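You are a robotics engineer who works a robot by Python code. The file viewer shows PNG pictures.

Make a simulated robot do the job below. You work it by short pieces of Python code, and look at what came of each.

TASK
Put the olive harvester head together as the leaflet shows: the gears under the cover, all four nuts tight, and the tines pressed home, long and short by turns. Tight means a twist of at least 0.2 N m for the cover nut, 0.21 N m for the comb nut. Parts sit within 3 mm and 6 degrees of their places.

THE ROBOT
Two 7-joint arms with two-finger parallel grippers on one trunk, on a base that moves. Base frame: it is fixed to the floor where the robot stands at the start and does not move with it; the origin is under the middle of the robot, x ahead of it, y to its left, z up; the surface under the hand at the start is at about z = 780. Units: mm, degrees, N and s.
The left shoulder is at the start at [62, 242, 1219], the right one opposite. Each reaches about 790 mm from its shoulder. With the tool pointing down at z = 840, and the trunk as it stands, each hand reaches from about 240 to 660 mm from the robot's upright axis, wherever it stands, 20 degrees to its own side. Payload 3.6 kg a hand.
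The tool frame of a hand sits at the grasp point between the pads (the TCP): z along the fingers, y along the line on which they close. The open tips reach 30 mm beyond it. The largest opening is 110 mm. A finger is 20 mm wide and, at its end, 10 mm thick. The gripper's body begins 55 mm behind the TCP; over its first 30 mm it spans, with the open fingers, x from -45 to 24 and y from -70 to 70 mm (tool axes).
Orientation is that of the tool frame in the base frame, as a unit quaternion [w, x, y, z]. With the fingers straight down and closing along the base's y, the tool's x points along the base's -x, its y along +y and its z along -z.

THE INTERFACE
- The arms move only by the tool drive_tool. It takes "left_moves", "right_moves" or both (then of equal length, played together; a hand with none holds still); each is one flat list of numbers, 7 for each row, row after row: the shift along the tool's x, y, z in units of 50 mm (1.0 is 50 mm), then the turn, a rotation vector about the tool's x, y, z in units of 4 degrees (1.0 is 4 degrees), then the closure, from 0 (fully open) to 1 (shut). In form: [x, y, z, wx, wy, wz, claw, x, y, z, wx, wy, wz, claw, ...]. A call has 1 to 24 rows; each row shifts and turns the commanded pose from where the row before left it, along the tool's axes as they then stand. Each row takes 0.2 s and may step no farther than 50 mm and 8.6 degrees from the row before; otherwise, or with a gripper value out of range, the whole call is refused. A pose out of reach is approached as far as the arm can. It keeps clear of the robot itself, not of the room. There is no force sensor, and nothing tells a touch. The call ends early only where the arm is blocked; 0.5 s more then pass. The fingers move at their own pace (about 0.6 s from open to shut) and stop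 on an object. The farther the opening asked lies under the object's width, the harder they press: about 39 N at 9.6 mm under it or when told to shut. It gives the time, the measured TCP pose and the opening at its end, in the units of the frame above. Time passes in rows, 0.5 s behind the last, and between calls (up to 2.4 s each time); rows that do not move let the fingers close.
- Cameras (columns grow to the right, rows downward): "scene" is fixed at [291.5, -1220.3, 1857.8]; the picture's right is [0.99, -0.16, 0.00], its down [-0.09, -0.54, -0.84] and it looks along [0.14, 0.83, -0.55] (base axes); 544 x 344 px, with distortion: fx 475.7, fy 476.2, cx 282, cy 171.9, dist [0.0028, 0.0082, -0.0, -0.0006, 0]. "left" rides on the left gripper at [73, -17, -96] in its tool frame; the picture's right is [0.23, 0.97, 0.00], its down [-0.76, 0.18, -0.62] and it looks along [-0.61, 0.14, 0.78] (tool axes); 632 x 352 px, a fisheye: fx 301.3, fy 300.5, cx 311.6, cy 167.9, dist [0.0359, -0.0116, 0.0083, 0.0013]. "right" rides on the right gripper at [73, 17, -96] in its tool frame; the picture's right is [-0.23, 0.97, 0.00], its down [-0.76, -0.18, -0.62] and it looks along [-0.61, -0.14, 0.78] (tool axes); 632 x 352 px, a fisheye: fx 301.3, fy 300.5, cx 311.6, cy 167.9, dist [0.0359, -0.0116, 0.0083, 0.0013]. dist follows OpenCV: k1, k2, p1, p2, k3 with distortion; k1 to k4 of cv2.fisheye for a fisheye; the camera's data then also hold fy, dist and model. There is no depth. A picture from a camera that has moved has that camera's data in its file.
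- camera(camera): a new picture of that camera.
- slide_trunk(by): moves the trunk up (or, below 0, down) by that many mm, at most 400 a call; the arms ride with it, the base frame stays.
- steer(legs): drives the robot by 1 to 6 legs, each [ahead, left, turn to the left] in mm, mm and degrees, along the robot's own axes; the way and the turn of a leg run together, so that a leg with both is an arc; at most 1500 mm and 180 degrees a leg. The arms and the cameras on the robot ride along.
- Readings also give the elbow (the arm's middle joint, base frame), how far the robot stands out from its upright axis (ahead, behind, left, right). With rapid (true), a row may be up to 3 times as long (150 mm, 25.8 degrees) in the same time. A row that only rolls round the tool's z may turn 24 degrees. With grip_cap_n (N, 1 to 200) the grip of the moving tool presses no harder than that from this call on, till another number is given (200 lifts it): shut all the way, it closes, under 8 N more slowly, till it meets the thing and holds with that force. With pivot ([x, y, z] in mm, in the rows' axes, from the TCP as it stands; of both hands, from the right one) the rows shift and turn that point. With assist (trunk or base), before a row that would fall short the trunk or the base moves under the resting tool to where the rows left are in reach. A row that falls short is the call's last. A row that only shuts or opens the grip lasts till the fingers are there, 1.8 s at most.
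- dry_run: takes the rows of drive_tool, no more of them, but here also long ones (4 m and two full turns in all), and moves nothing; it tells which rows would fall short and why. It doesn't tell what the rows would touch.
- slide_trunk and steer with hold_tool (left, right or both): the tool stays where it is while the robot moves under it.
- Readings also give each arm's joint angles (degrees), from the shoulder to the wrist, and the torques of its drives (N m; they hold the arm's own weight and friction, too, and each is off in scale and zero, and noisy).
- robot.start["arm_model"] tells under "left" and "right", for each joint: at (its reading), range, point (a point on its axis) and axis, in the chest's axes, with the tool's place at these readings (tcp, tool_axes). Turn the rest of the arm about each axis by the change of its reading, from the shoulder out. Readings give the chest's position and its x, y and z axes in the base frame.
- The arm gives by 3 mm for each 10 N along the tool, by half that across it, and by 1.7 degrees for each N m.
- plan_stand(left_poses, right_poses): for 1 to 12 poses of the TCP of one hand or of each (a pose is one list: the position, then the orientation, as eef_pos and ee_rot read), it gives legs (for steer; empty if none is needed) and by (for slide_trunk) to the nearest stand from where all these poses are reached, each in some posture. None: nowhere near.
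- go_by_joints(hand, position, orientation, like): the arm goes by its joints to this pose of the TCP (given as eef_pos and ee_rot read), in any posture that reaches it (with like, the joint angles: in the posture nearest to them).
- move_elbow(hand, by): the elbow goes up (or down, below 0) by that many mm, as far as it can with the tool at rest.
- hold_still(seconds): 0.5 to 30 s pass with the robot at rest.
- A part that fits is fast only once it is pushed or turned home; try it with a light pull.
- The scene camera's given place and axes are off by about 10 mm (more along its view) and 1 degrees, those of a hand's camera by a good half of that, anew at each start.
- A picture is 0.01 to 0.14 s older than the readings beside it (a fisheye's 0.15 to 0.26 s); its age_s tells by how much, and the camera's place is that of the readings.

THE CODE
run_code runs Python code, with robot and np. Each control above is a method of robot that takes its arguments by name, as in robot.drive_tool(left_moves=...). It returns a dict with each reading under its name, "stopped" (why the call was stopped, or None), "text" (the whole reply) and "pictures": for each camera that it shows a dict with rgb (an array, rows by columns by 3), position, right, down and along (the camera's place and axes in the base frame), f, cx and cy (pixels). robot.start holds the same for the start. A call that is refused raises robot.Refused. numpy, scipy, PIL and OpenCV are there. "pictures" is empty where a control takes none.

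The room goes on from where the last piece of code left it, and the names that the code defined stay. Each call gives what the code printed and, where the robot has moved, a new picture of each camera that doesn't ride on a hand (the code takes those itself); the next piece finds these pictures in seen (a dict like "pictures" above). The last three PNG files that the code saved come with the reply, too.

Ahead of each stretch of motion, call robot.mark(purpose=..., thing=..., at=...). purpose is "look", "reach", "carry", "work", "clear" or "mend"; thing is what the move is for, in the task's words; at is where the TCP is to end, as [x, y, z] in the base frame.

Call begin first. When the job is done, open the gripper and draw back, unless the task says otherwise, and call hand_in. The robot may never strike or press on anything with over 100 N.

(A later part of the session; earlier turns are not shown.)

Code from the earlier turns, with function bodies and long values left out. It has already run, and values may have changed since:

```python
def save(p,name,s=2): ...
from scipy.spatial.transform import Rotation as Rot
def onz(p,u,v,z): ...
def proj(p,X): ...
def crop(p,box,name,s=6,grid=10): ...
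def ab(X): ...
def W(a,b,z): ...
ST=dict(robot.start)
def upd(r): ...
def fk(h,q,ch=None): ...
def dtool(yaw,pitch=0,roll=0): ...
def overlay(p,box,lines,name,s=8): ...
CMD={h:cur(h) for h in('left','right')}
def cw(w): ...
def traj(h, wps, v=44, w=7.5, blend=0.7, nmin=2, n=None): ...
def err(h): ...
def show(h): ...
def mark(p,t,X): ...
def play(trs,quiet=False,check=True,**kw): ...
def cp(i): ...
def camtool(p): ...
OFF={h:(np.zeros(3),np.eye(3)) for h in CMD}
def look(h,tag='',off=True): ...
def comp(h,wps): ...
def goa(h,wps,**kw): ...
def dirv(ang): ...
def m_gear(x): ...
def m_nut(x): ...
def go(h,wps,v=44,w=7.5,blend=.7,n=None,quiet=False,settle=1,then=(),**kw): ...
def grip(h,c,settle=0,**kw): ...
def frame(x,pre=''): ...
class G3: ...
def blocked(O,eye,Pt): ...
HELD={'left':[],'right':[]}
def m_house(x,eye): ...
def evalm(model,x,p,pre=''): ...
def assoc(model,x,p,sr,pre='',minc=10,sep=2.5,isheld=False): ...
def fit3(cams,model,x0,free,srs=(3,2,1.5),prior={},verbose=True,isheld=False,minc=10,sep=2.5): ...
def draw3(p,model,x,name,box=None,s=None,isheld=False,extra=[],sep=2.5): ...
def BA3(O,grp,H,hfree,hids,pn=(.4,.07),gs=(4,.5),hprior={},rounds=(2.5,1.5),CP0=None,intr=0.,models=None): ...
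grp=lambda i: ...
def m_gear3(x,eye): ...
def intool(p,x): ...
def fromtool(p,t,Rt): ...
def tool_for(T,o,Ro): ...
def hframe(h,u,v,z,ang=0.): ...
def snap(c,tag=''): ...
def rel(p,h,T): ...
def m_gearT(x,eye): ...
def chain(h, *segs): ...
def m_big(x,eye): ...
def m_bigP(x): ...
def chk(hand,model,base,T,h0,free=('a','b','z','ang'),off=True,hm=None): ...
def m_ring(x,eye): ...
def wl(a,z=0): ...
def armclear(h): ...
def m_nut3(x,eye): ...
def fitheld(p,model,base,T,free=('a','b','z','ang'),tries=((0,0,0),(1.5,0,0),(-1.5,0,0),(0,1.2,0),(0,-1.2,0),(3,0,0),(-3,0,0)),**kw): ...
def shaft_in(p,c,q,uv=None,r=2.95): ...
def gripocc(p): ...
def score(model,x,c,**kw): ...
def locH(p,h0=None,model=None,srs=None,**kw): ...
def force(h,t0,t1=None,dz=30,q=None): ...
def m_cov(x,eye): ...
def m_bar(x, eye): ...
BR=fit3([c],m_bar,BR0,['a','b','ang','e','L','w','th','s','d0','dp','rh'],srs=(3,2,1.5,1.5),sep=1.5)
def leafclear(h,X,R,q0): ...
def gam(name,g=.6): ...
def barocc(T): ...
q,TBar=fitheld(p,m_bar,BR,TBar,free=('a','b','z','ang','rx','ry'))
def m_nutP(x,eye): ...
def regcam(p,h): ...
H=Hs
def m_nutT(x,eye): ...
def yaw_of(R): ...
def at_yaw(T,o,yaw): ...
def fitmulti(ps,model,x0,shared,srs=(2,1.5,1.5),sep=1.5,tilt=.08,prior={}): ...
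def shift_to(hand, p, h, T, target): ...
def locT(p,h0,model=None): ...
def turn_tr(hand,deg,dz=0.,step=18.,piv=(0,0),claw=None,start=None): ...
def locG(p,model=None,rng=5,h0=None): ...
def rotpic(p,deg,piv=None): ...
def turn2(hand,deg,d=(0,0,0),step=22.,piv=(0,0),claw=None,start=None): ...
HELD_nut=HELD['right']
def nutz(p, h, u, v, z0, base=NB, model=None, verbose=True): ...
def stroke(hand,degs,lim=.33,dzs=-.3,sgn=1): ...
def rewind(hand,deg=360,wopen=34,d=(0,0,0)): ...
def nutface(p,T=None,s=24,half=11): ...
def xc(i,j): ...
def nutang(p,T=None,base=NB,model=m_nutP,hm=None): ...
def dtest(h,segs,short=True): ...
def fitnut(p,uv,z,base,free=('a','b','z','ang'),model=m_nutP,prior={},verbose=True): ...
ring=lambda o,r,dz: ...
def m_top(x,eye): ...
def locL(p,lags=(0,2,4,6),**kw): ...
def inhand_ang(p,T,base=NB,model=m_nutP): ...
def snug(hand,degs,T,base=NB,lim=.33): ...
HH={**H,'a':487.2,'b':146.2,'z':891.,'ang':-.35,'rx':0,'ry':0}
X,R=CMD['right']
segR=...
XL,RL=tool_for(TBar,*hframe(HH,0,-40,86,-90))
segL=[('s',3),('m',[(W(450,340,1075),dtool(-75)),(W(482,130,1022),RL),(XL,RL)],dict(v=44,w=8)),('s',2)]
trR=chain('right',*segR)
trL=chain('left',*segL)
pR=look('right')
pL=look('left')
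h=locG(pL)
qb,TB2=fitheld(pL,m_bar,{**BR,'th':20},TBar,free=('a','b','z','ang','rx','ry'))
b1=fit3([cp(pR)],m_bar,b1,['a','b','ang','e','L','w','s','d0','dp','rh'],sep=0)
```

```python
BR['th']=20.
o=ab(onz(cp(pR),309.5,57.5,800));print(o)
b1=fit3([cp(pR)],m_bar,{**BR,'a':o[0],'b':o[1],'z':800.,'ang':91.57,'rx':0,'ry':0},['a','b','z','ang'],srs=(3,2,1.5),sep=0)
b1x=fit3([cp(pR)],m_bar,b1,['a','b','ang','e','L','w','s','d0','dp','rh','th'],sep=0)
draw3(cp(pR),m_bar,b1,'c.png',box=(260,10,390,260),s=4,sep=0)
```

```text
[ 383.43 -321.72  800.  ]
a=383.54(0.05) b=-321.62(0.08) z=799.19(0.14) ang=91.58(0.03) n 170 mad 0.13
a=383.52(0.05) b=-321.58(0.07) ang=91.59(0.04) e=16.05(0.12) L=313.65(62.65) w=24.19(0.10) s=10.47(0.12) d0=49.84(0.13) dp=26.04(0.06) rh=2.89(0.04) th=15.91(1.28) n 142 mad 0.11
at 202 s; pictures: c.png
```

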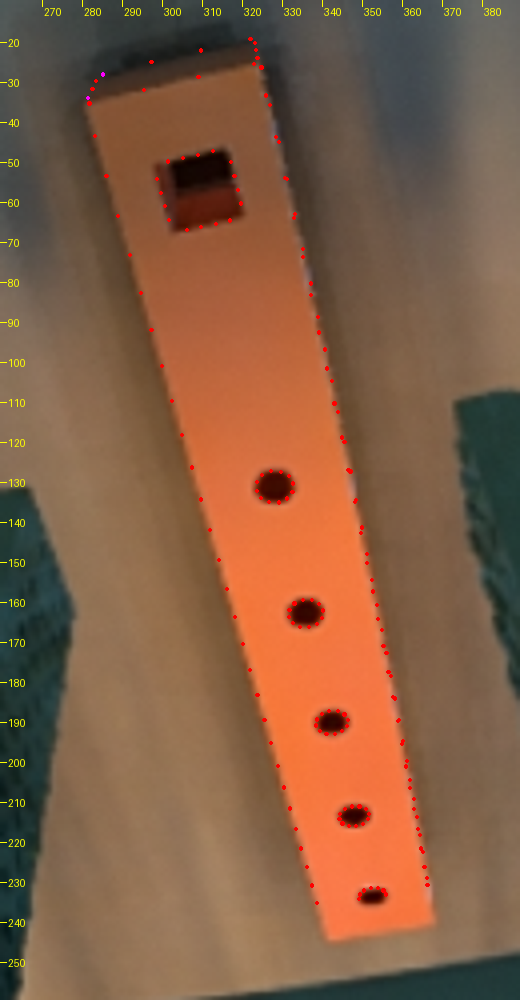

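```python
Tg=(np.array([33.,-.3,16.3]),np.array([[-1.,0,0],[0,1,0],[0,0,-1]]))
Xg,Rg=tool_for(Tg,*frame(b1));print(ab(Xg),yaw_of(Rg))
trR=traj('right',comp('right',[(Xg+[0,0,22],Rg,cw(46)),(Xg,Rg,cw(42))]),v=28)
TBm=((TB2[0]+TBar[0])/2,TBar[1])
Xt,Rt_=shift_to('left',pL,h,TBm,(0,-40,81))
trL=traj('left',[(Xt,Rt_)],n=3)
trR+=[(trR[-1][0],trR[-1][1],1.0)]
mark('reach','comb bar',Xg)
t0L=np.array(ST['left_joint torques'])
play({'right':trR,'left':trL})
force('left',t0L)
pR=look('right',off=False);HELD['right']=barocc(Tg);q1,TB1=fitheld(pR,m_bar,BR,Tg,free=('a','b','z','ang'))
pL=look('left');h=locG(pL);qb,TB2=fitheld(pL,m_bar,BR,TBar);rel(pL,h,TB2);rel(pL,h,TBar)
save(pR,'a.png',2);draw3(cp(pL),m_top,h,'b.png',box=(220,0,480,130),s=5)
```

```text
[ 382.33 -288.64  815.49] 91.57818925181319
right t 204.8 ab [ 382.34 -291.5   815.8 ] yaw 91.6 err [-0.13 -2.    1.43] [ 0.14  0.26 -0.13] w 23.0 
   q [88.0, 78.0, -126.3, 118.1, 80.0, -61.8, -25.8] tq [10.02, 0.55, 5.33, 1.29, 0.02, 0.16, 0.14] elb [ 217.03 -441.56 1191.6 ] chest z 1224.9
   roll room [[190.0, -140.0]]
left t 204.8 ab [488.88  72.49 987.3 ] yaw -89.3 err [-0.28 -0.8  -0.39] [ 0.08 -0.05  0.14] w 22.8 
   q [74.0, 6.8, -72.9, 97.7, 118.1, -134.6, 45.6] tq [13.76, -2.32, 6.65, 2.24, -0.06, -0.06, -0.16] elb [ 432.82  350.25 1106.2 ] chest z 1224.9
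   roll room [[230.0, -140.0]]
force on the world (a,b,z) [ 0.3 -0.8 -0.5] resid [ 0.02  0.2  -0.43  0.67 -0.02  0.    0.02]
pic 96 right act [ 382.19 -291.17  814.84] off [-0.28 -1.67  0.47] [ 0.17  0.24 -0.09] rd-cam [ 0.15 -0.34  0.96]
held: inliers 65 of 78 in tool [31.74 -0.23 16.14] turn vs before [ 0.  -0.   0.1]
pic 97 left act [487.74  72.44 988.48] off [-1.42 -0.85  0.79] [ 0.04 -0.03  0.25] rd-cam [ 1.14  0.05 -1.18]
housing a=487.36 b=146.34 z=891.52 ang=-0.12 rx=-0.00 ry=0.01 inl 41 52
held: inliers 47 of 64 in tool [33.08  0.49 16.26] turn vs before [ 0.    0.01 -0.77]
part in housing [  0.66 -40.8   80.75] ang -89.21 tilt [-0.05 -0.06]
part in housing [  1.11 -40.72  80.69] ang -89.98 tilt [-0.05 -0.05]
at 205 s; pictures: scene, a.png, b.png
```

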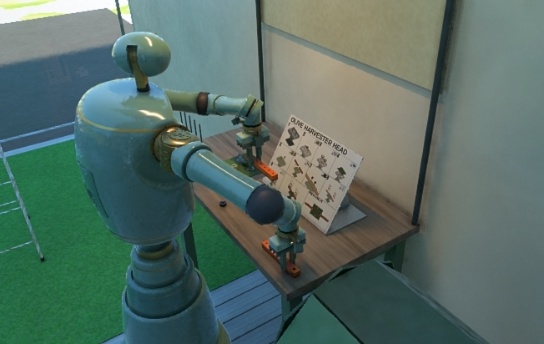

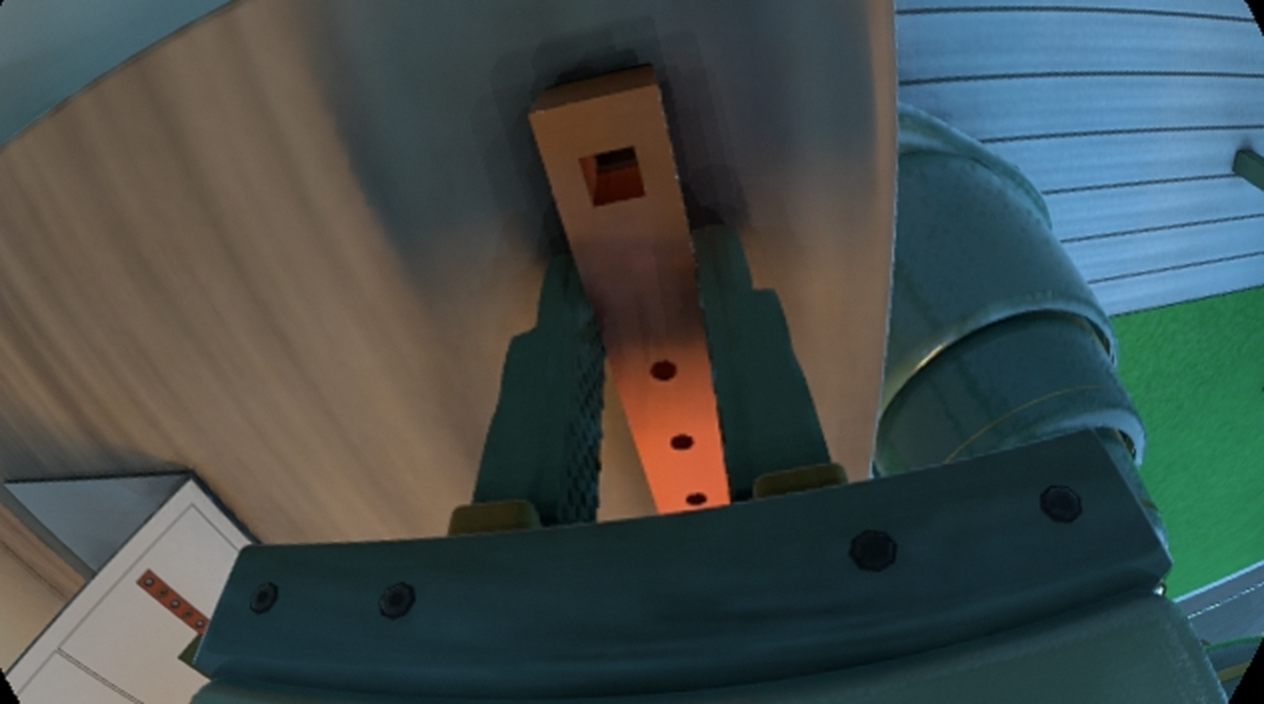

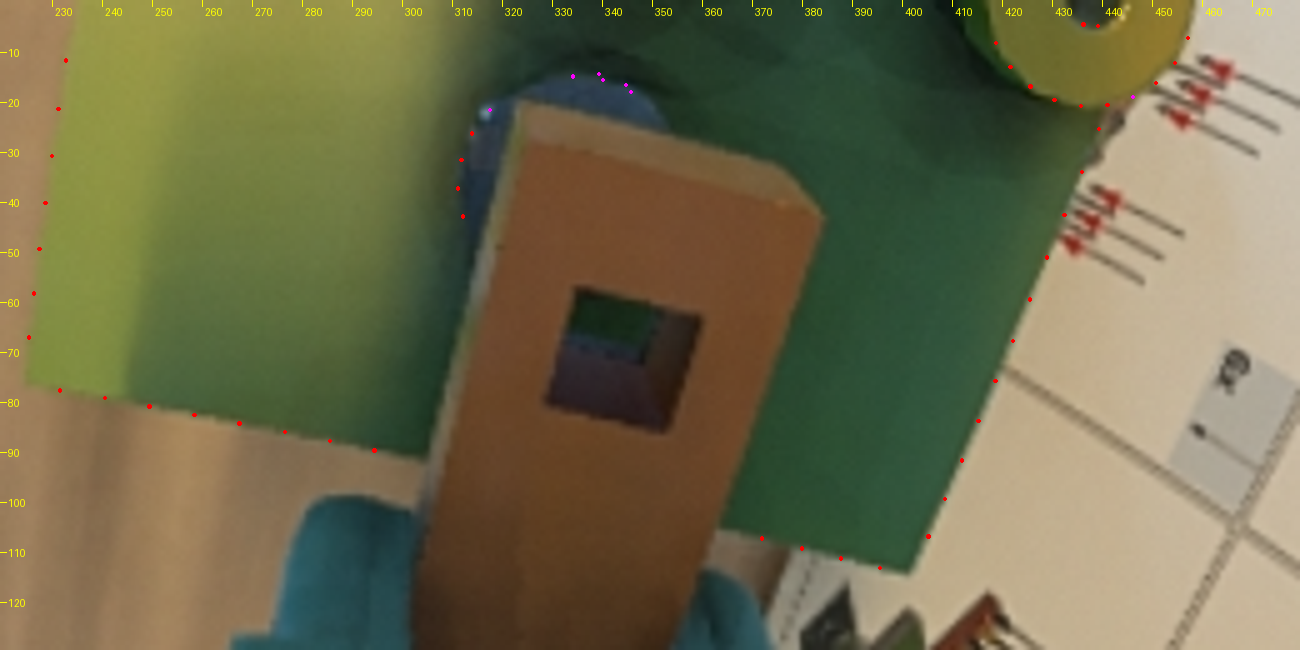

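```python
def place_to(hand,p,h,T,target,ang,tilt=False):
    X,R=camtool(p);o,Ro=hframe(h,*target,ang);M=Ro@(R@T[1]).T;rv=Rot.from_matrix(M).as_rotvec()
    if not tilt: rv[:2]=0
    Q=Rot.from_rotvec(rv).as_matrix();Xn=o-Q@R@T[0]
    return CMD[hand][0]+(Xn-X),Q@CMD[hand][1]
TBar=TB2;t0L=np.array(ST['left_joint torques'])
X1,R1=place_to('left',pL,h,TBar,(0,-40,78.5),-90)
mark('carry','comb bar',X1-[0,0,35])
go('left',[(X1,R1,None,3),(X1-[0,0,12],R1,None,5)],blend=.3,settle=1)
force('left',t0L)
pL=look('left');h=locG(pL);qb,TB2=fitheld(pL,m_bar,BR,TBar);rel(pL,h,TB2)
draw3(cp(pL),m_top,h,'b.png',box=(200,0,480,140),s=5)
```

```text
left t 206.1 ab [487.41  73.6  972.6 ] yaw -90.4 err [-0.63 -0.5  -0.84] [ 0.12  0.11 -0.14] w 22.8 
   q [71.8, 7.0, -73.0, 97.5, 115.5, -134.1, 43.3] tq [13.92, -3.38, 6.83, 2.22, -0.09, -0.14, -0.1] elb [ 430.34  352.04 1096.4 ] chest z 1224.9
   roll room [[230.0, -140.0]]
force on the world (a,b,z) [0.2 0.1 0.9] resid [-0.19 -1.05 -0.08 -0.08  0.01 -0.04  0.06]
pic 98 left act [487.61  74.65 973.66] off [-0.43  0.55  0.22] [ 0.19  0.08 -0.17] rd-cam [-0.2  -1.04 -1.06]
housing a=488.99 b=146.56 z=890.63 ang=-0.33 rx=0.02 ry=0.02 inl 48 51
held: inliers 44 of 64 in tool [33.05  0.51 16.29] turn vs before [-0.   -0.    0.04]
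part in housing [ -0.27 -38.79  66.89] ang -90.26 tilt [ 0.06 -0.18]
at 206 s; pictures: scene, b.png
```

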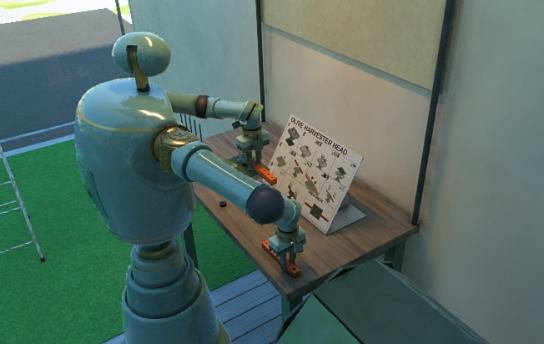

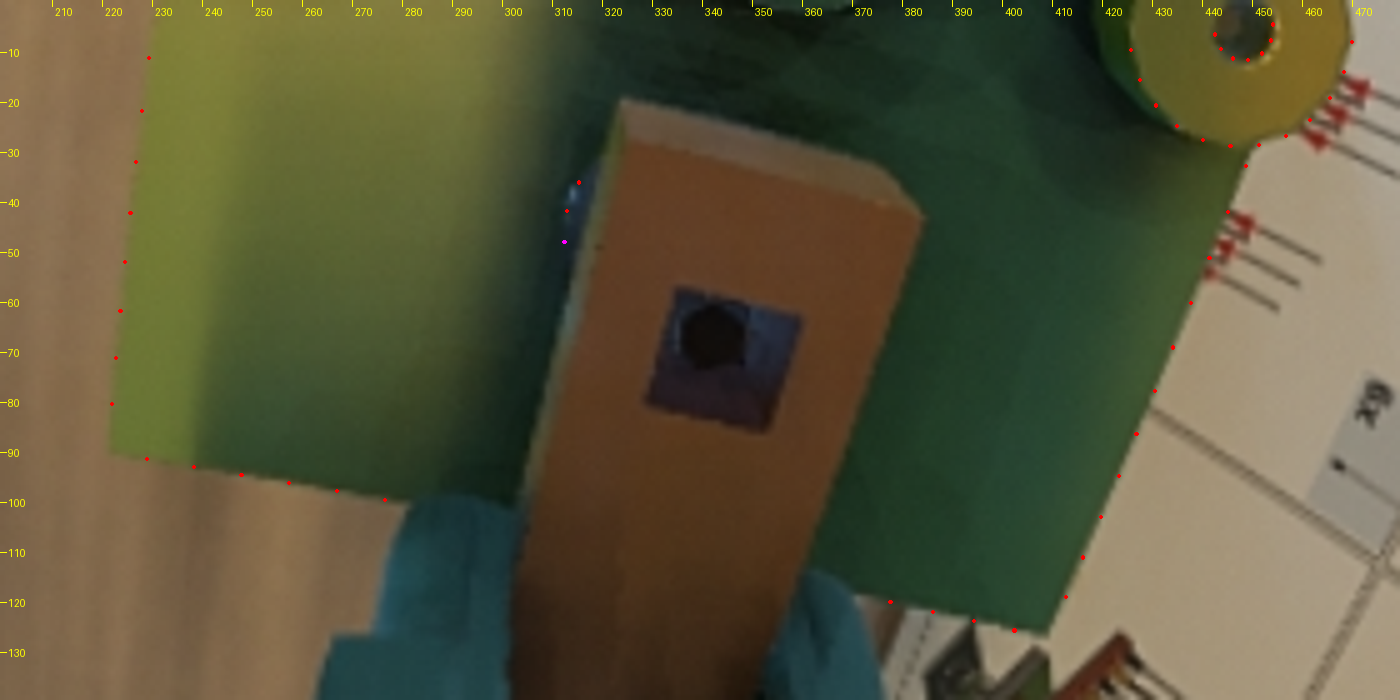

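```python
c=cp(pL);o=hframe(h,0,-40,56.8)[0];print(proj(c,o))
overlay(c,(320,48,370,94),[(ring(o,2.94,0),'red')],'b.png',18)
ob,Rb=frame(qb);Xs=onz(c,341.6,66.6,o[2]);print('shaft tip in bar frame',Rb.T@(Xs-ob),'in housing',frame(h)[1].T@(Xs-frame(h)[0]))
```

```text
[341.72  66.73]
shaft tip in bar frame [  1.2    0.23 -10.08] in housing [ -0.06 -39.95  56.8 ]
at 206 s; pictures: b.png
```

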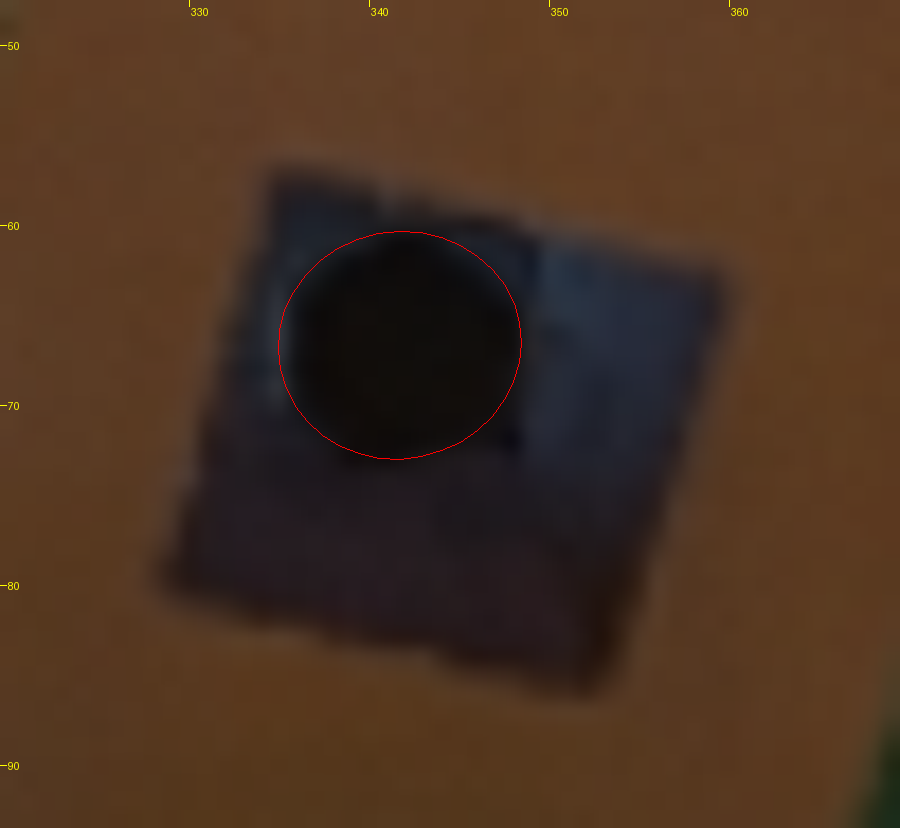

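```python
t0L=np.array(ST['left_joint torques'])
X1,R1=place_to('left',pL,h,TB2,(0,-40,65.5),-90)
go('left',[(X1,R1,None,2),(X1-[0,0,4.8],R1,None,3)],blend=.3,settle=1)
force('left',t0L)
pL=look('left');h=locG(pL);qb,TB2=fitheld(pL,m_bar,BR,TBar);rel(pL,h,TB2)
c=cp(pL);o=hframe(h,0,-40,56.8)[0];overlay(c,(320,48,370,94),[(ring(o,2.94,0),'red')],'b.png',14)
```

```text
left t 207.2 ab [487.66  72.94 967.5 ] yaw -90.3 err [-0.8   0.06  0.25] [ 0.34 -0.02 -0.24] w 22.8 
   q [70.3, 6.3, -72.3, 96.8, 114.5, -135.3, 43.4] tq [14.03, -4.25, 6.65, 2.4, -0.11, 0.13, -0.2] elb [ 427.46  346.21 1091.2 ] chest z 1225.0
   roll room [[230.0, -140.0]]
force on the world (a,b,z) [ 0.4 -2.3 -0.7] resid [ 0.23 -0.04 -0.28  0.07 -0.    0.   -0.1 ]
pic 99 left act [487.52  72.85 967.09] off [-0.94 -0.03 -0.16] [ 0.42  0.03 -0.39] rd-cam [0.14 0.09 0.41]
housing a=488.52 b=146.67 z=890.22 ang=-0.39 rx=0.03 ry=0.01 inl 48 50
held: inliers 47 of 64 in tool [33.04  0.52 16.34] turn vs before [-0.   -0.    0.04]
part in housing [  0.17 -40.63  60.82] ang -90.15 tilt [ 0.02 -0.4 ]
at 207 s; pictures: scene, b.png
```

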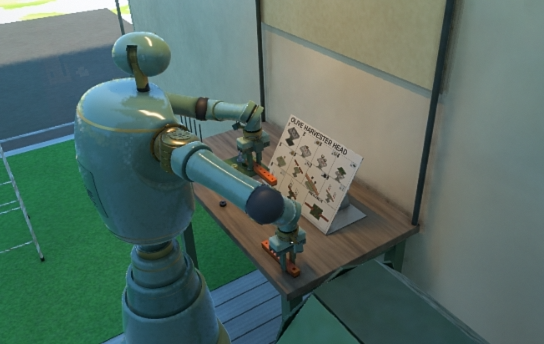

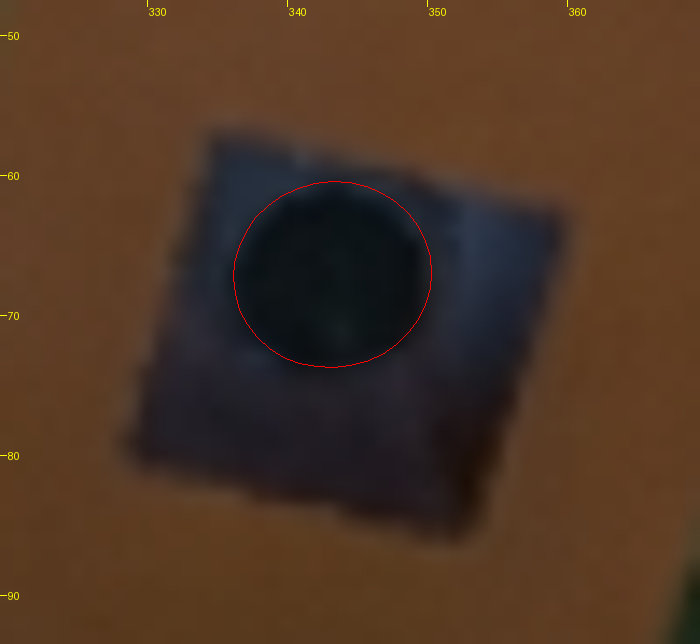

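```python
X1,R1=place_to('left',pL,h,TB2,(0,-40.1,43.2),-90)
go('left',[(X1,R1,None,6)],settle=1)
force('left',t0L)
pL=look('left');h=locG(pL);qb,TB2=fitheld(pL,m_bar,BR,TBar,free=('a','b','z','ang','rx','ry'));rel(pL,h,TB2);save(pL,'a.png',2)
```

```text
left t 208.5 ab [487.57  72.76 953.4 ] yaw -89.8 err [-0.81 -0.66  3.77] [ 0.31 -0.18  0.02] w 22.8 
   q [68.0, 6.3, -72.3, 96.4, 111.0, -134.1, 41.9] tq [12.09, -3.18, 4.62, 1.74, -0.04, 0.04, -0.14] elb [ 422.72  349.8  1080.6 ] chest z 1225.1
   roll room [[220.0, -140.0]]
force on the world (a,b,z) [-0.  -1.1 -6.3] resid [ 0.37 -0.09 -0.61  0.24 -0.01 -0.   -0.04]
pic 100 left act [487.75  73.08 953.37] off [-0.63 -0.34  3.74] [ 0.35 -0.23  0.02] rd-cam [-0.18 -0.32  0.03]
housing a=488.74 b=146.74 z=891.89 ang=-0.16 rx=0.22 ry=0.07 inl 65 77
held: inliers 43 of 64 in tool [32.94  0.62 16.82] turn vs before [-0.61 -0.46  0.11]
part in housing [ -0.16 -40.43  45.04] ang -89.91 tilt [-0.9   0.32]
at 209 s; pictures: scene, a.png
```

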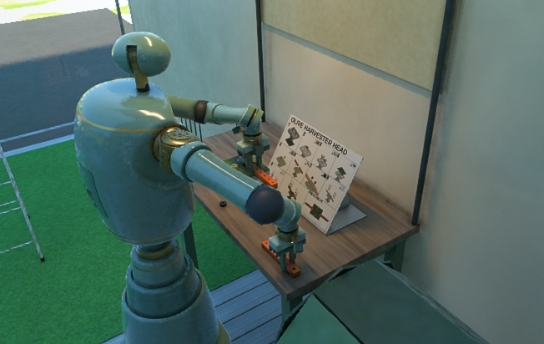

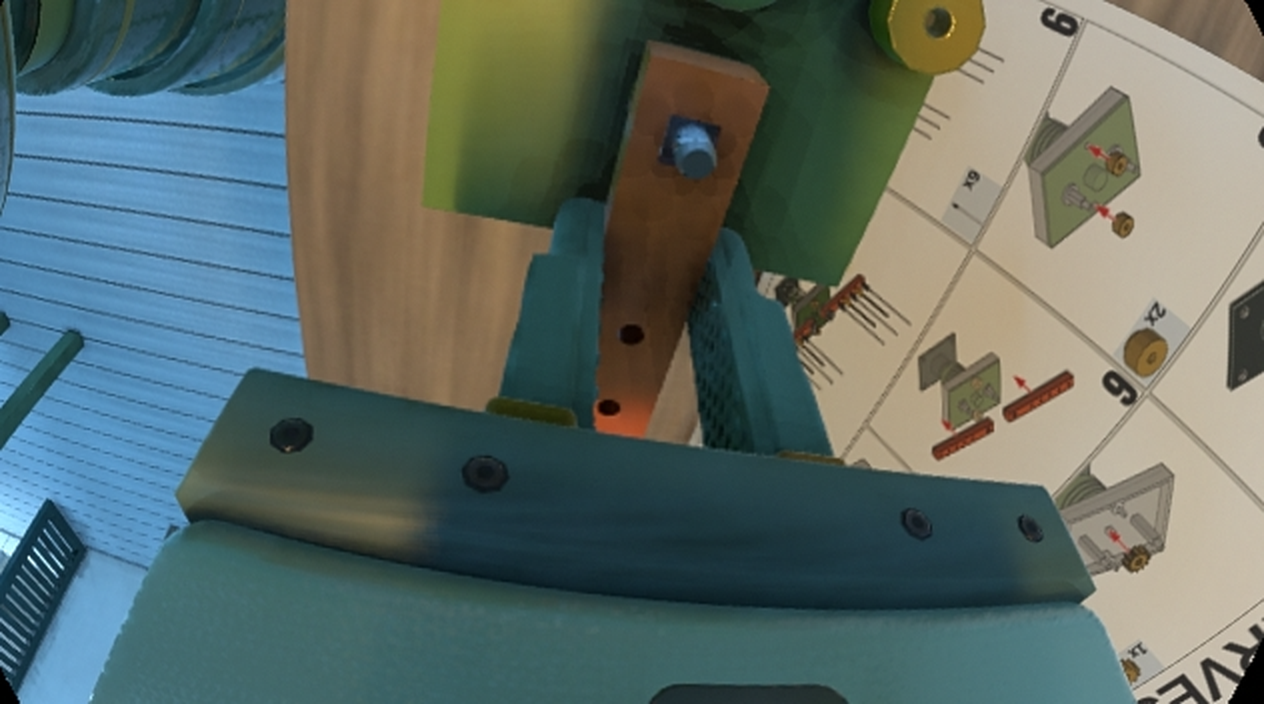

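```python
BR['th']=21.5
X,R=CMD['left'];OFF['left']=(np.zeros(3),np.eye(3))
segL=[('m',[(X+[0,0,2.5],R,cw(42))],dict(n=1)),('s',1),('m',[(X+[0,0,58],R,cw(42)),(W(455,230,1008),dtool(-35),cw(46)),(W(430,322,975),dtool(-4),cw(46)),(W(427.5,327.3,858),dtool(0),cw(46))],dict(v=44,w=8)),('s',2)]
trL=chain('left',*segL)
mark('reach','comb nut',W(427.5,327.3,811))
play({'left':trL});HELD['left']=[]
pL=look('left');save(pL,'a.png',2);print(ab(np.array(ST['left_elbow'])))
```

```text
left t 213.0 ab [424.05 326.66 857.9 ] yaw -0.1 err [-3.45 -0.64 -0.1 ] [ 0.04 -0.36 -0.13] w 45.3 
   q [55.7, 56.0, -79.1, 125.0, 88.9, -100.8, 100.2] tq [8.69, 3.64, 5.4, 2.68, -0.02, -0.14, -0.17] elb [ 298.11  583.73 1096.2 ] chest z 1223.2
   roll room [[270.0, -70.0]]
pic 101 left act [424.46 327.17 858.63] off [-3.04 -0.13  0.63] [-0.03 -0.42 -0.16] rd-cam [-0.41 -0.5  -0.73]
[ 298.11  583.73 1096.2 ]
at 213 s; pictures: scene, a.png
```

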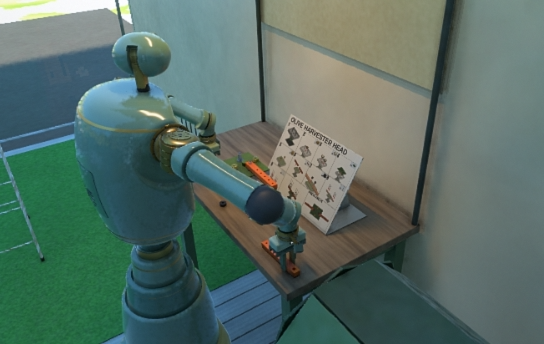

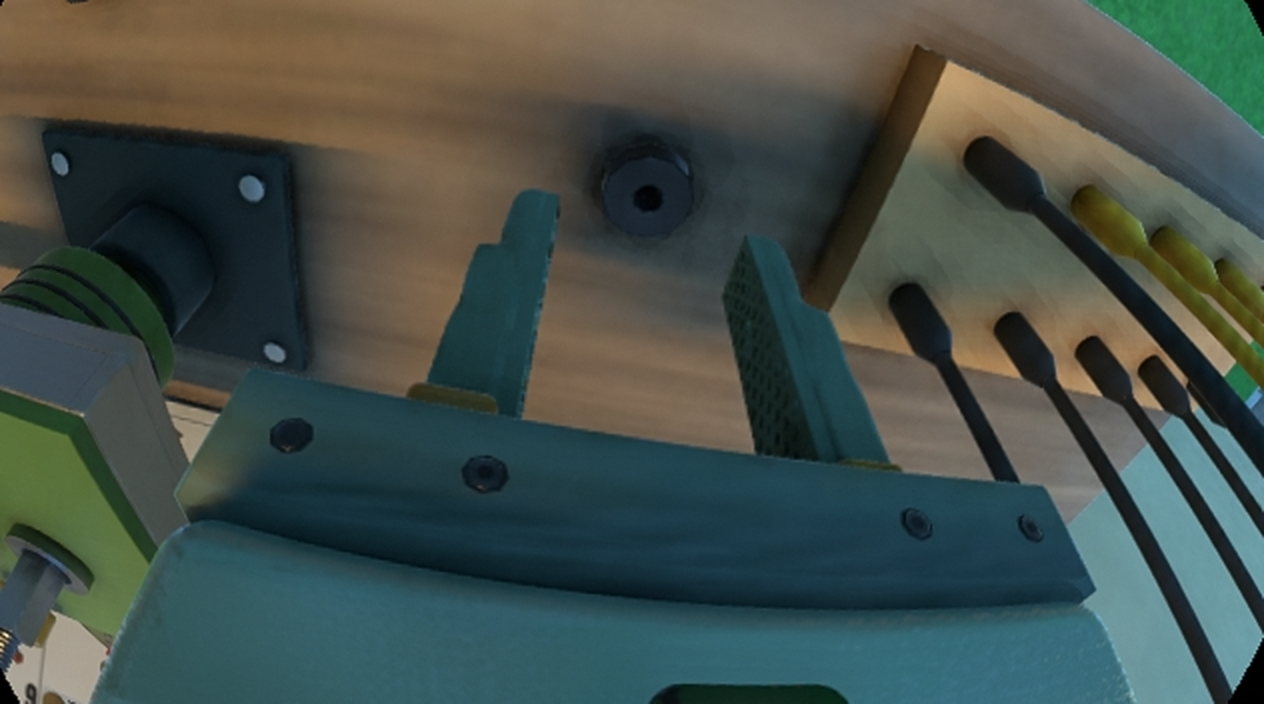

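```python
NK=dict(r=13.45,rh=4.3,th=11.)
kL=fitnut(pL,(323.5,99),792.,NK,free=('a','b','ang'));kL2=fitnut(pL,(323.5,99),792.,NK)
draw3(cp(pL),m_nutP,kL,'a.png',box=(290,60,358,128),s=12,sep=0)
TINE0=[(a,425+50*k,987 if (a>400 or k==0) else 927) for a in(384,439) for k in range(5)]
def foreclear(hand='left',tines=None,q=None):
    x,r,pts,axs=fk(hand,q or ST[hand+'_joint angles']);E=pts[3];Wc=pts[5];d=[]
    for a,b,z in tines or TINE0:
        C=W(a,b,z);t=np.clip((C-E)@(Wc-E)/((Wc-E)@(Wc-E)),0,1);d.append(np.linalg.norm(C-E-t*(Wc-E)))
    print('elbow',ab(E),'wrist',ab(Wc),'axis to tine tips',np.round(d))
foreclear()
crop(seen['scene'],(140,80,260,200),'b.png',8,10)
```

```text
{'a': 428.18, 'b': 330.14, 'ang': 11.53, 'z': 792.0} score 21 71
{'a': 428.83, 'b': 330.46, 'ang': -2.43, 'z': 790.82} score 25 71
elbow [ 297.96  582.85 1095.36] wrist [ 422.47  325.81 1048.34] axis to tine tips [ 78. 147. 160. 175. 192.  94. 114. 135. 156. 178.]
at 213 s; pictures: a.png, b.png
```

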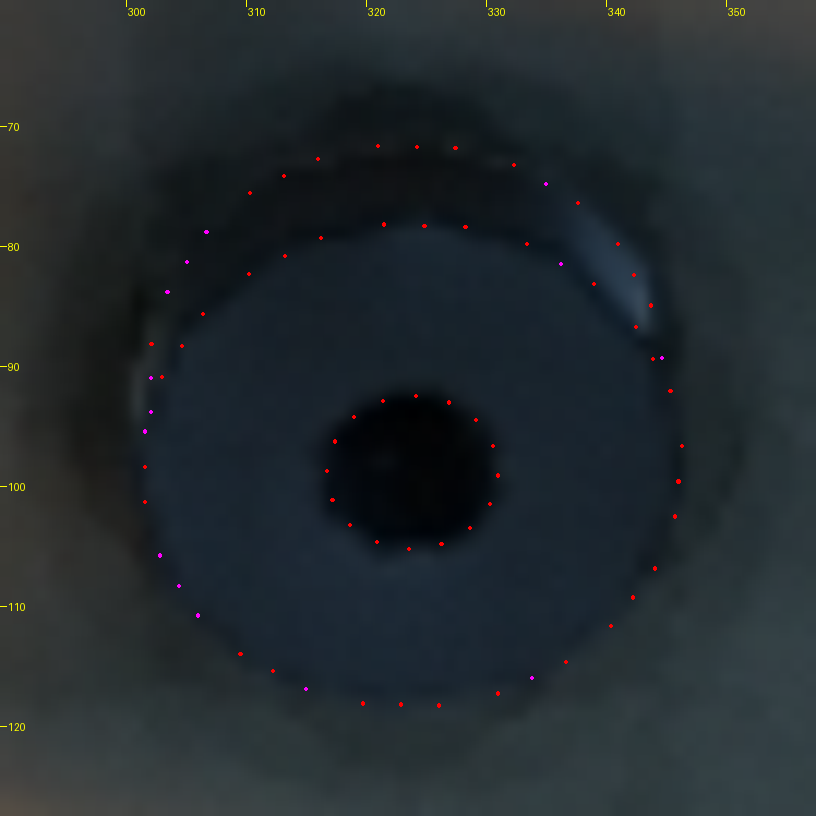

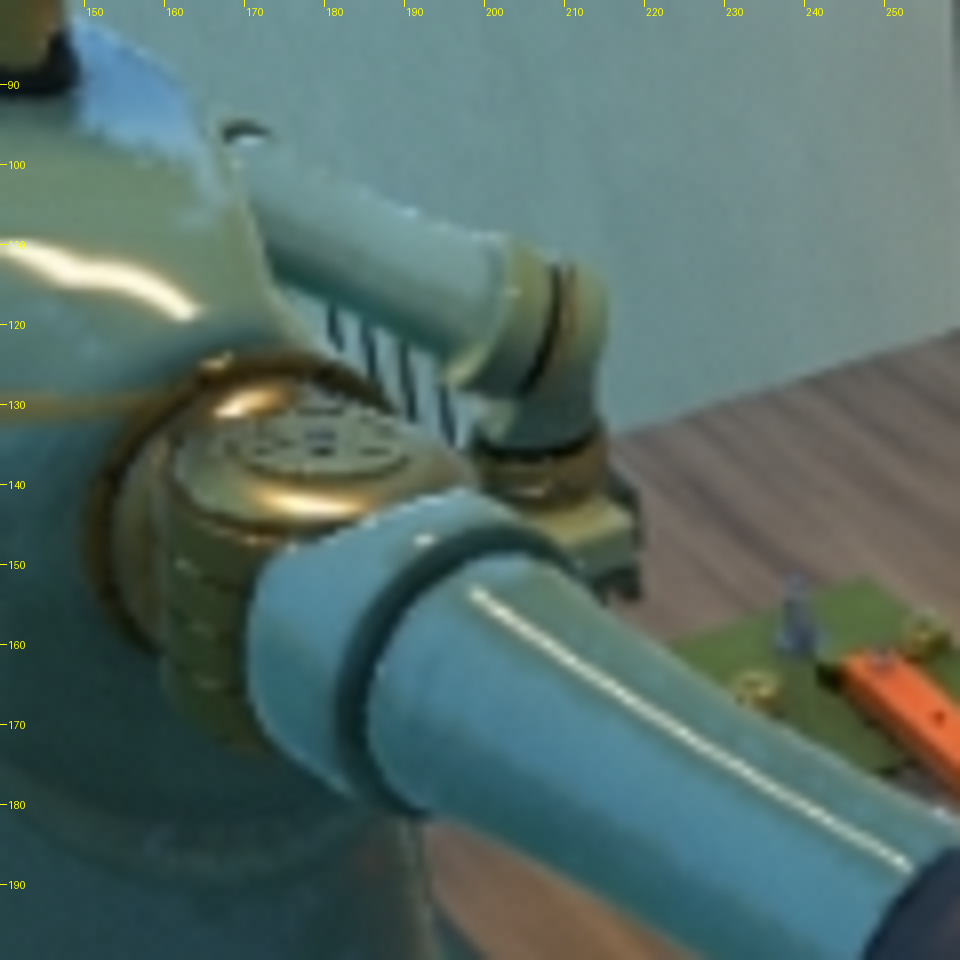

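```python
mark('reach','comb nut',W(428.3,330,811.5))
r=upd(robot.move_elbow(hand='left',by=150));print(r['stopped']);show('left');foreclear()
pL=look('left');kL=fitnut(pL,(323.5,99),792.,NK,free=('a','b','ang'));save(pL,'a.png',2)
```

```text
None
left t 214.8 ab [425.24 327.11 859.2 ] yaw -0.1 err [-2.26 -0.19  1.2 ] [-0.07 -0.34 -0.13] w 45.3 
   q [107.4, 43.2, -140.9, 125.4, 83.5, -59.2, 103.2] tq [10.46, -2.14, 4.7, 0.96, 0.07, -0.2, -0.24] elb [ 385.64  541.65 1243.3 ] chest z 1221.1
elbow [ 384.86  540.43 1240.87] wrist [ 423.01  326.41 1049.78] axis to tine tips [118. 194. 226. 258. 291. 114. 148. 182. 215. 249.]
pic 102 left act [423.77 327.61 857.71] off [-3.73  0.31 -0.29] [ 0.02 -0.31 -0.15] rd-cam [ 1.47 -0.5   1.49]
{'a': 427.2, 'b': 330.48, 'ang': 29.15, 'z': 792.0} score 23 71
at 215 s; pictures: scene, a.png
```

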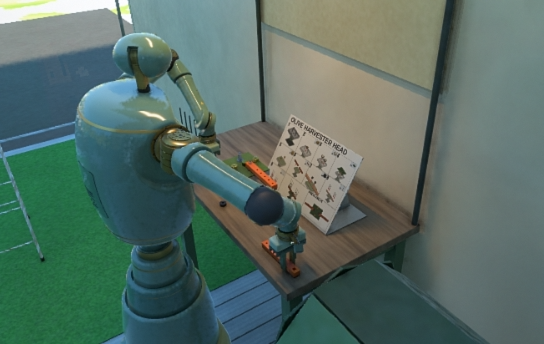

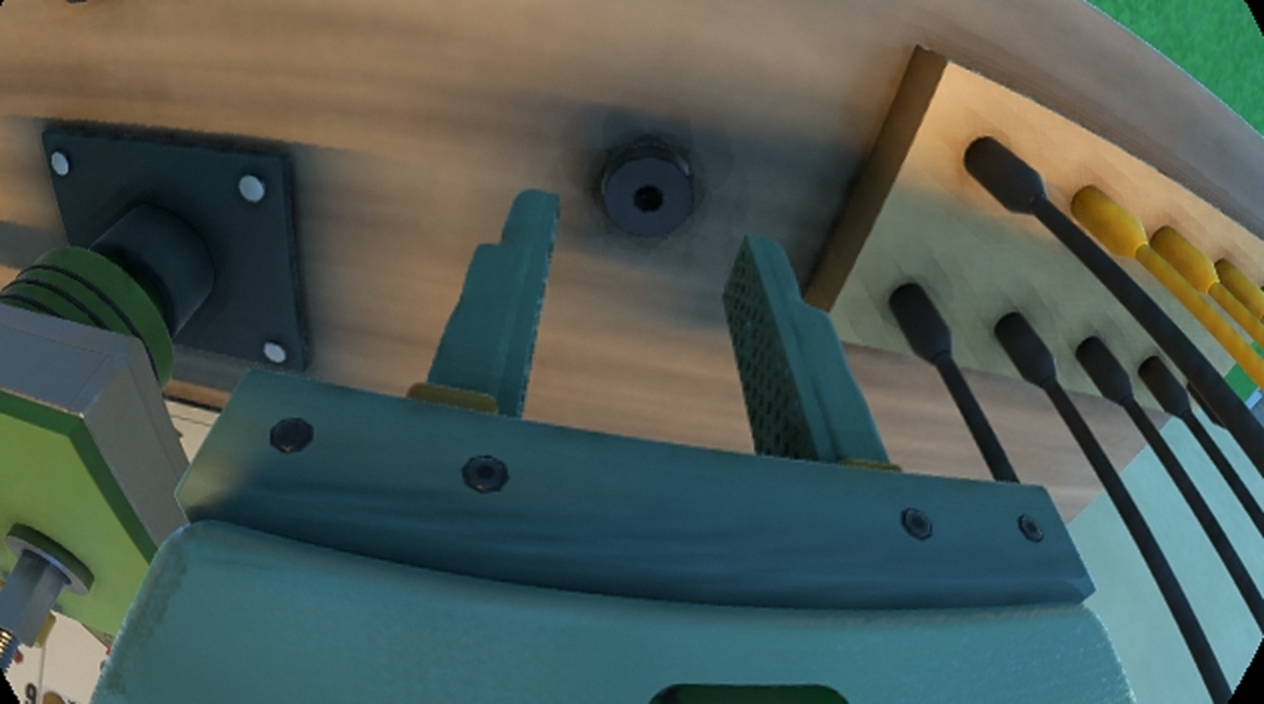

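```python
goa('left',[(W(426.6,329.9,810.8),dtool(0),cw(42))],v=26,settle=0,then=(1.0,))
foreclear()
g=G3(None);g.cyl((0,.6),15.2,17,33);HELD_k=g.O;print(HELD_k,HELD_nut)
HELD['left']=[('c',np.array([0.,.6]),15.2,17.,33.)]
pL=look('left',off=False);save(pL,'a.png',2)
TK=(np.array([0,.6,18.7]),np.array([[-1.,0,0],[0,1,0],[0,0,-1]]))
a_,TKL,sc=inhand_ang(pL,TK,NK);print(a_,TKL[0],sc)
draw3(cp(pL),m_nutP,{**NK,**fromtool(cp(pL),*TKL)},'b.png',box=(280,105,365,190),s=10,isheld=True,sep=0)
```

```text
left t 216.2 ab [428.28 330.89 810.1 ] yaw -0.2 err [-2.05  1.29 -0.99] [ 0.02 -0.32 -0.3 ] w 24.2 
   q [94.2, 44.5, -134.1, 117.8, 78.9, -60.4, 100.3] tq [10.05, -0.07, 3.86, 1.45, 0.08, -0.18, -0.14] elb [ 384.08  548.84 1187.9 ] chest z 1222.6
   roll room [[270.0, -70.0]]
elbow [ 381.37  545.5  1189.84] wrist [ 428.68  331.51 1000.74] axis to tine tips [ 80. 154. 186. 218. 250.  75. 109. 142. 176. 209.]
[('c', array([0. , 0.6]), 15.049999999999999, 17.15, 32.85)] [('c', array([-0.4, -0.4]), 13.9, 16.4, 31.5)]
pic 103 left act [428.61 329.74 810.68] off [-1.72  0.15 -0.41] [ 0.   -0.23 -0.3 ] rd-cam [-0.33  1.14 -0.58]
5.134850878986782 [-1.32  1.03 20.06] 16.06879218699057
at 216 s; pictures: scene, a.png, b.png
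```

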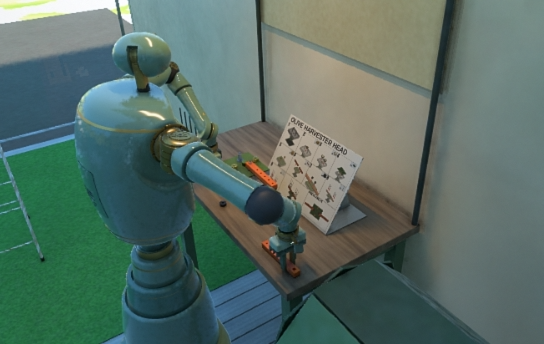

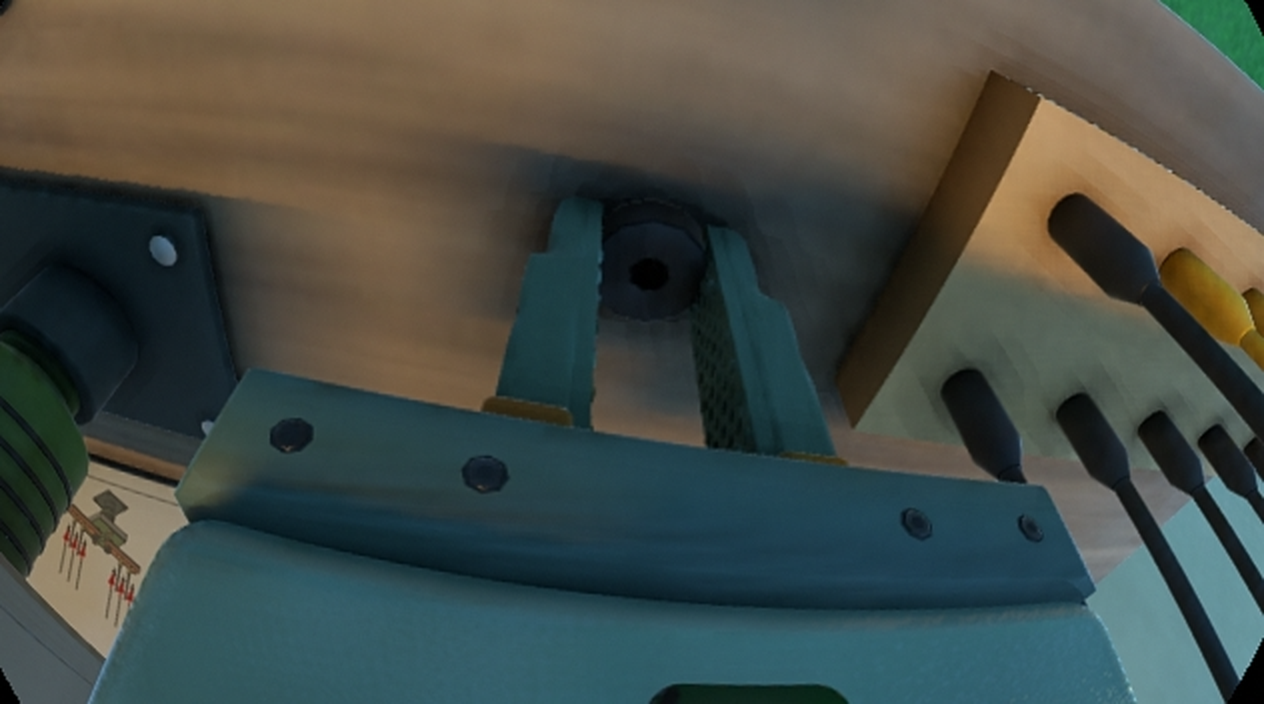

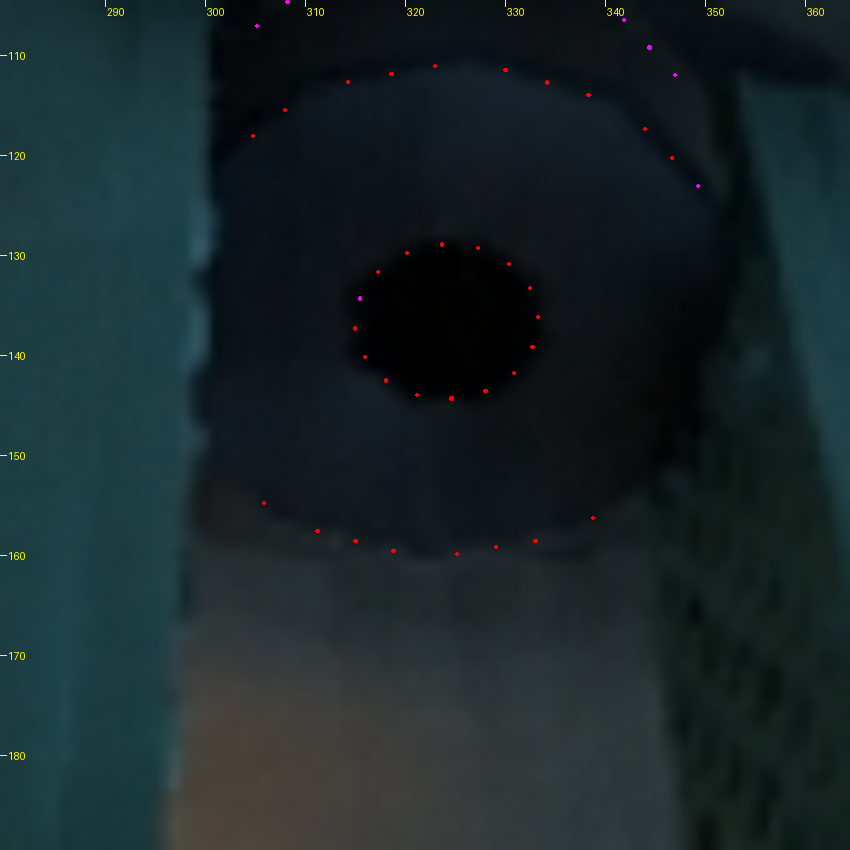

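```python
OFF['right']=(np.zeros(3),np.eye(3));OFF['left']=(np.zeros(3),np.eye(3))
XL0,RL0=CMD['left'];XR0,RR0=CMD['right']
XR,RR=tool_for(TB1,*hframe(HH,0,40,86,90));print(ab(XR),yaw_of(RR))
segR=[('m',[(XR0+[0,0,60],RR0),(W(415,-190,1000),RR),(W(478,120,1014),RR),(XR,RR)],dict(v=44,w=8)),('s',2)]
segL=[('m',[(XL0+[0,0,200],RL0),(W(425,425,1085),dtool(25))],dict(v=44,w=8))]
trR=chain('right',*segR);trL=chain('left',*segL)
for i in range(len(trR)):
    a=trR[i];b=trL[min(i,len(trL)-1)];print(i,ab(a[0]).round(),round(yaw_of(a[1])),'|',ab(b[0]).round(),round(yaw_of(b[1])))
mark('carry','comb bar',XR-[0,0,41])
play({'right':trR,'left':trL})
pR=look('right');save(pR,'a.png',2)
```

```text
[487.35 217.94 993.13] 89.750679147631
0 [ 383. -288.  837.] 92 | [430. 330. 834.] 0
1 [ 386. -280.  877.] 92 | [430. 330. 876.] 0
2 [ 392. -260.  911.] 91 | [430. 330. 917.] 0
3 [ 401. -234.  944.] 91 | [430. 330. 958.] 0
4 [ 409. -208.  975.] 90 | [430. 335. 997.] 2
5 [ 417. -176.  995.] 90 | [ 429.  353. 1027.] 6
6 [ 426. -137. 1002.] 90 | [ 428.  380. 1050.] 13
7 [ 434.  -95. 1004.] 90 | [ 426.  409. 1073.] 21
8 [ 443.  -54. 1006.] 90 | [ 425.  425. 1085.] 25
9 [ 451.  -12. 1008.] 90 | [ 425.  425. 1085.] 25
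10 [ 460.   29. 1010.] 90 | [ 425.  425. 1085.] 25
11 [ 468.   71. 1012.] 90 | [ 425.  425. 1085.] 25
12 [ 476.  112. 1011.] 90 | [ 425.  425. 1085.] 25
13 [ 481.  154. 1006.] 90 | [ 425.  425. 1085.] 25
14 [485. 195. 998.] 90 | [ 425.  425. 1085.] 25
15 [487. 218. 993.] 90 | [ 425.  425. 1085.] 25
16 [487. 218. 993.] 90 | [ 425.  425. 1085.] 25
17 [487. 218. 993.] 90 | [ 425.  425. 1085.] 25
right t 220.0 ab [488.42 216.88 991.1 ] yaw 89.7 err [ 1.06 -1.06 -2.03] [-0.1  -0.06 -0.01] w 23.0 
   q [100.8, -9.6, -103.4, 78.4, 124.7, -92.2, 23.8] tq [18.67, 0.19, 7.39, -0.54, 0.02, 0.19, 0.1] elb [ 437.93  -62.21 1240.1 ] chest z 1226.9
   roll room [[170.0, -220.0]]
left t 220.0 ab [ 425.97  425.9  1083.1 ] yaw 24.9 err [ 0.97  0.9  -1.9 ] [ 0.11  0.   -0.06] w 24.2 
   q [135.1, 76.2, -122.1, 131.7, 134.4, -107.5, 112.6] tq [7.28, -6.52, 6.09, -1.27, 0.01, -0.16, -0.13] elb [ 229.39  639.12 1275.4 ] chest z 1226.9
   roll room [[290.0, -60.0]]
pic 104 right act [488.23 214.93 991.37] off [ 0.88 -3.01 -1.77] [ 0.04 -0.07  0.04] rd-cam [ 0.18  1.96 -0.27]
at 220 s; pictures: scene, a.png
```

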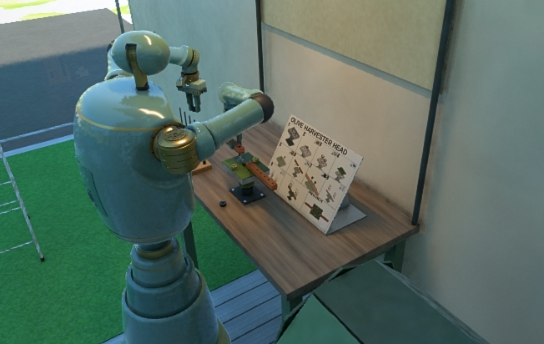

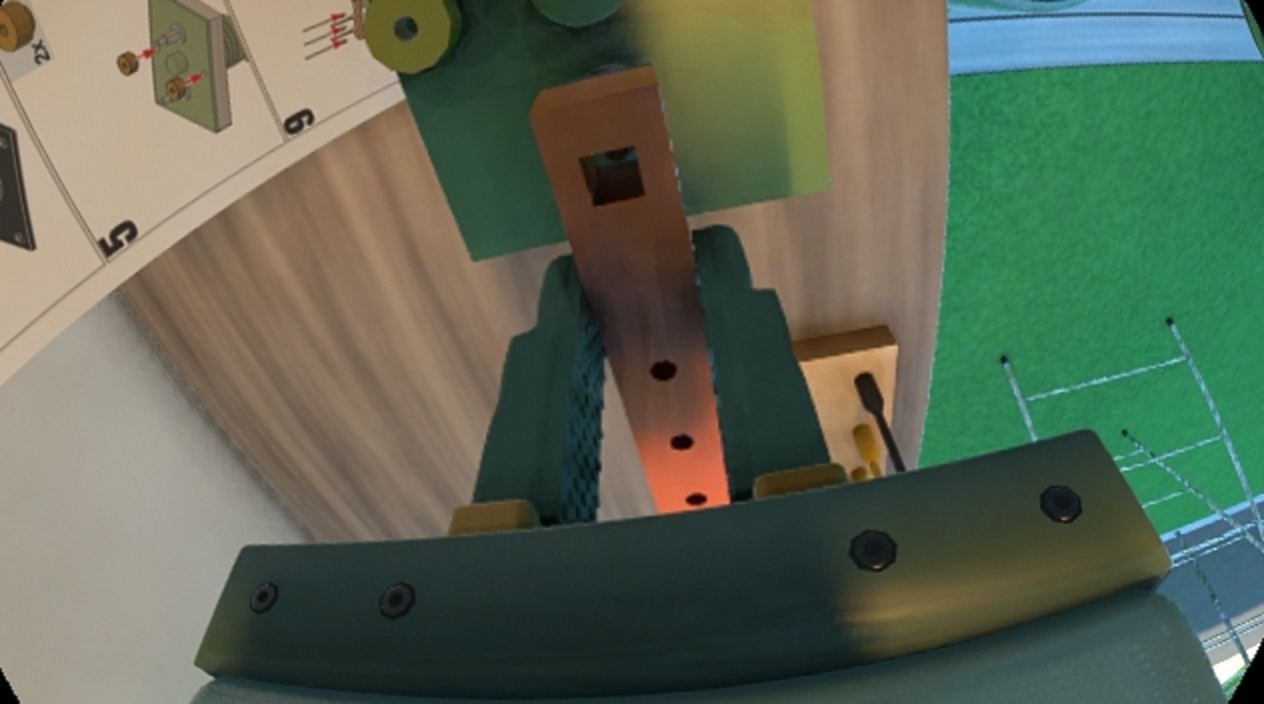

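```python
h=locG(pR);qb,TB1b=fitheld(pR,m_bar,BR,TB1);rel(pR,h,TB1b)
draw3(cp(pR),m_top,h,'a.png',box=(170,0,430,140),s=5)
pL=look('left',off=False);a_,TKL,sc=inhand_ang(pL,TK,NK);print(a_,TKL[0],sc)
draw3(cp(pL),m_nutP,{**NK,**fromtool(cp(pL),*TKL)},'b.png',box=(280,85,365,175),s=10,isheld=True,sep=0);save(pL,'c.png',2)
```

```text
housing a=489.20 b=147.71 z=891.16 ang=-0.53 rx=0.01 ry=-0.00 inl 61 67
held: inliers 62 of 78 in tool [31.81 -0.22 16.04] turn vs before [-0. -0. -0.]
part in housing [-1.17 35.42 84.14] ang 90.23 tilt [-0.07 -0.03]
pic 105 left act [ 426.02  427.02 1083.2 ] off [ 1.02  2.02 -1.8 ] [ 0.14  0.01 -0.19] rd-cam [-0.05 -1.12 -0.1 ]
5.32722094764571 [-0.03  0.59 17.93] 20.41721155653866
at 220 s; pictures: a.png, b.png, c.png
```

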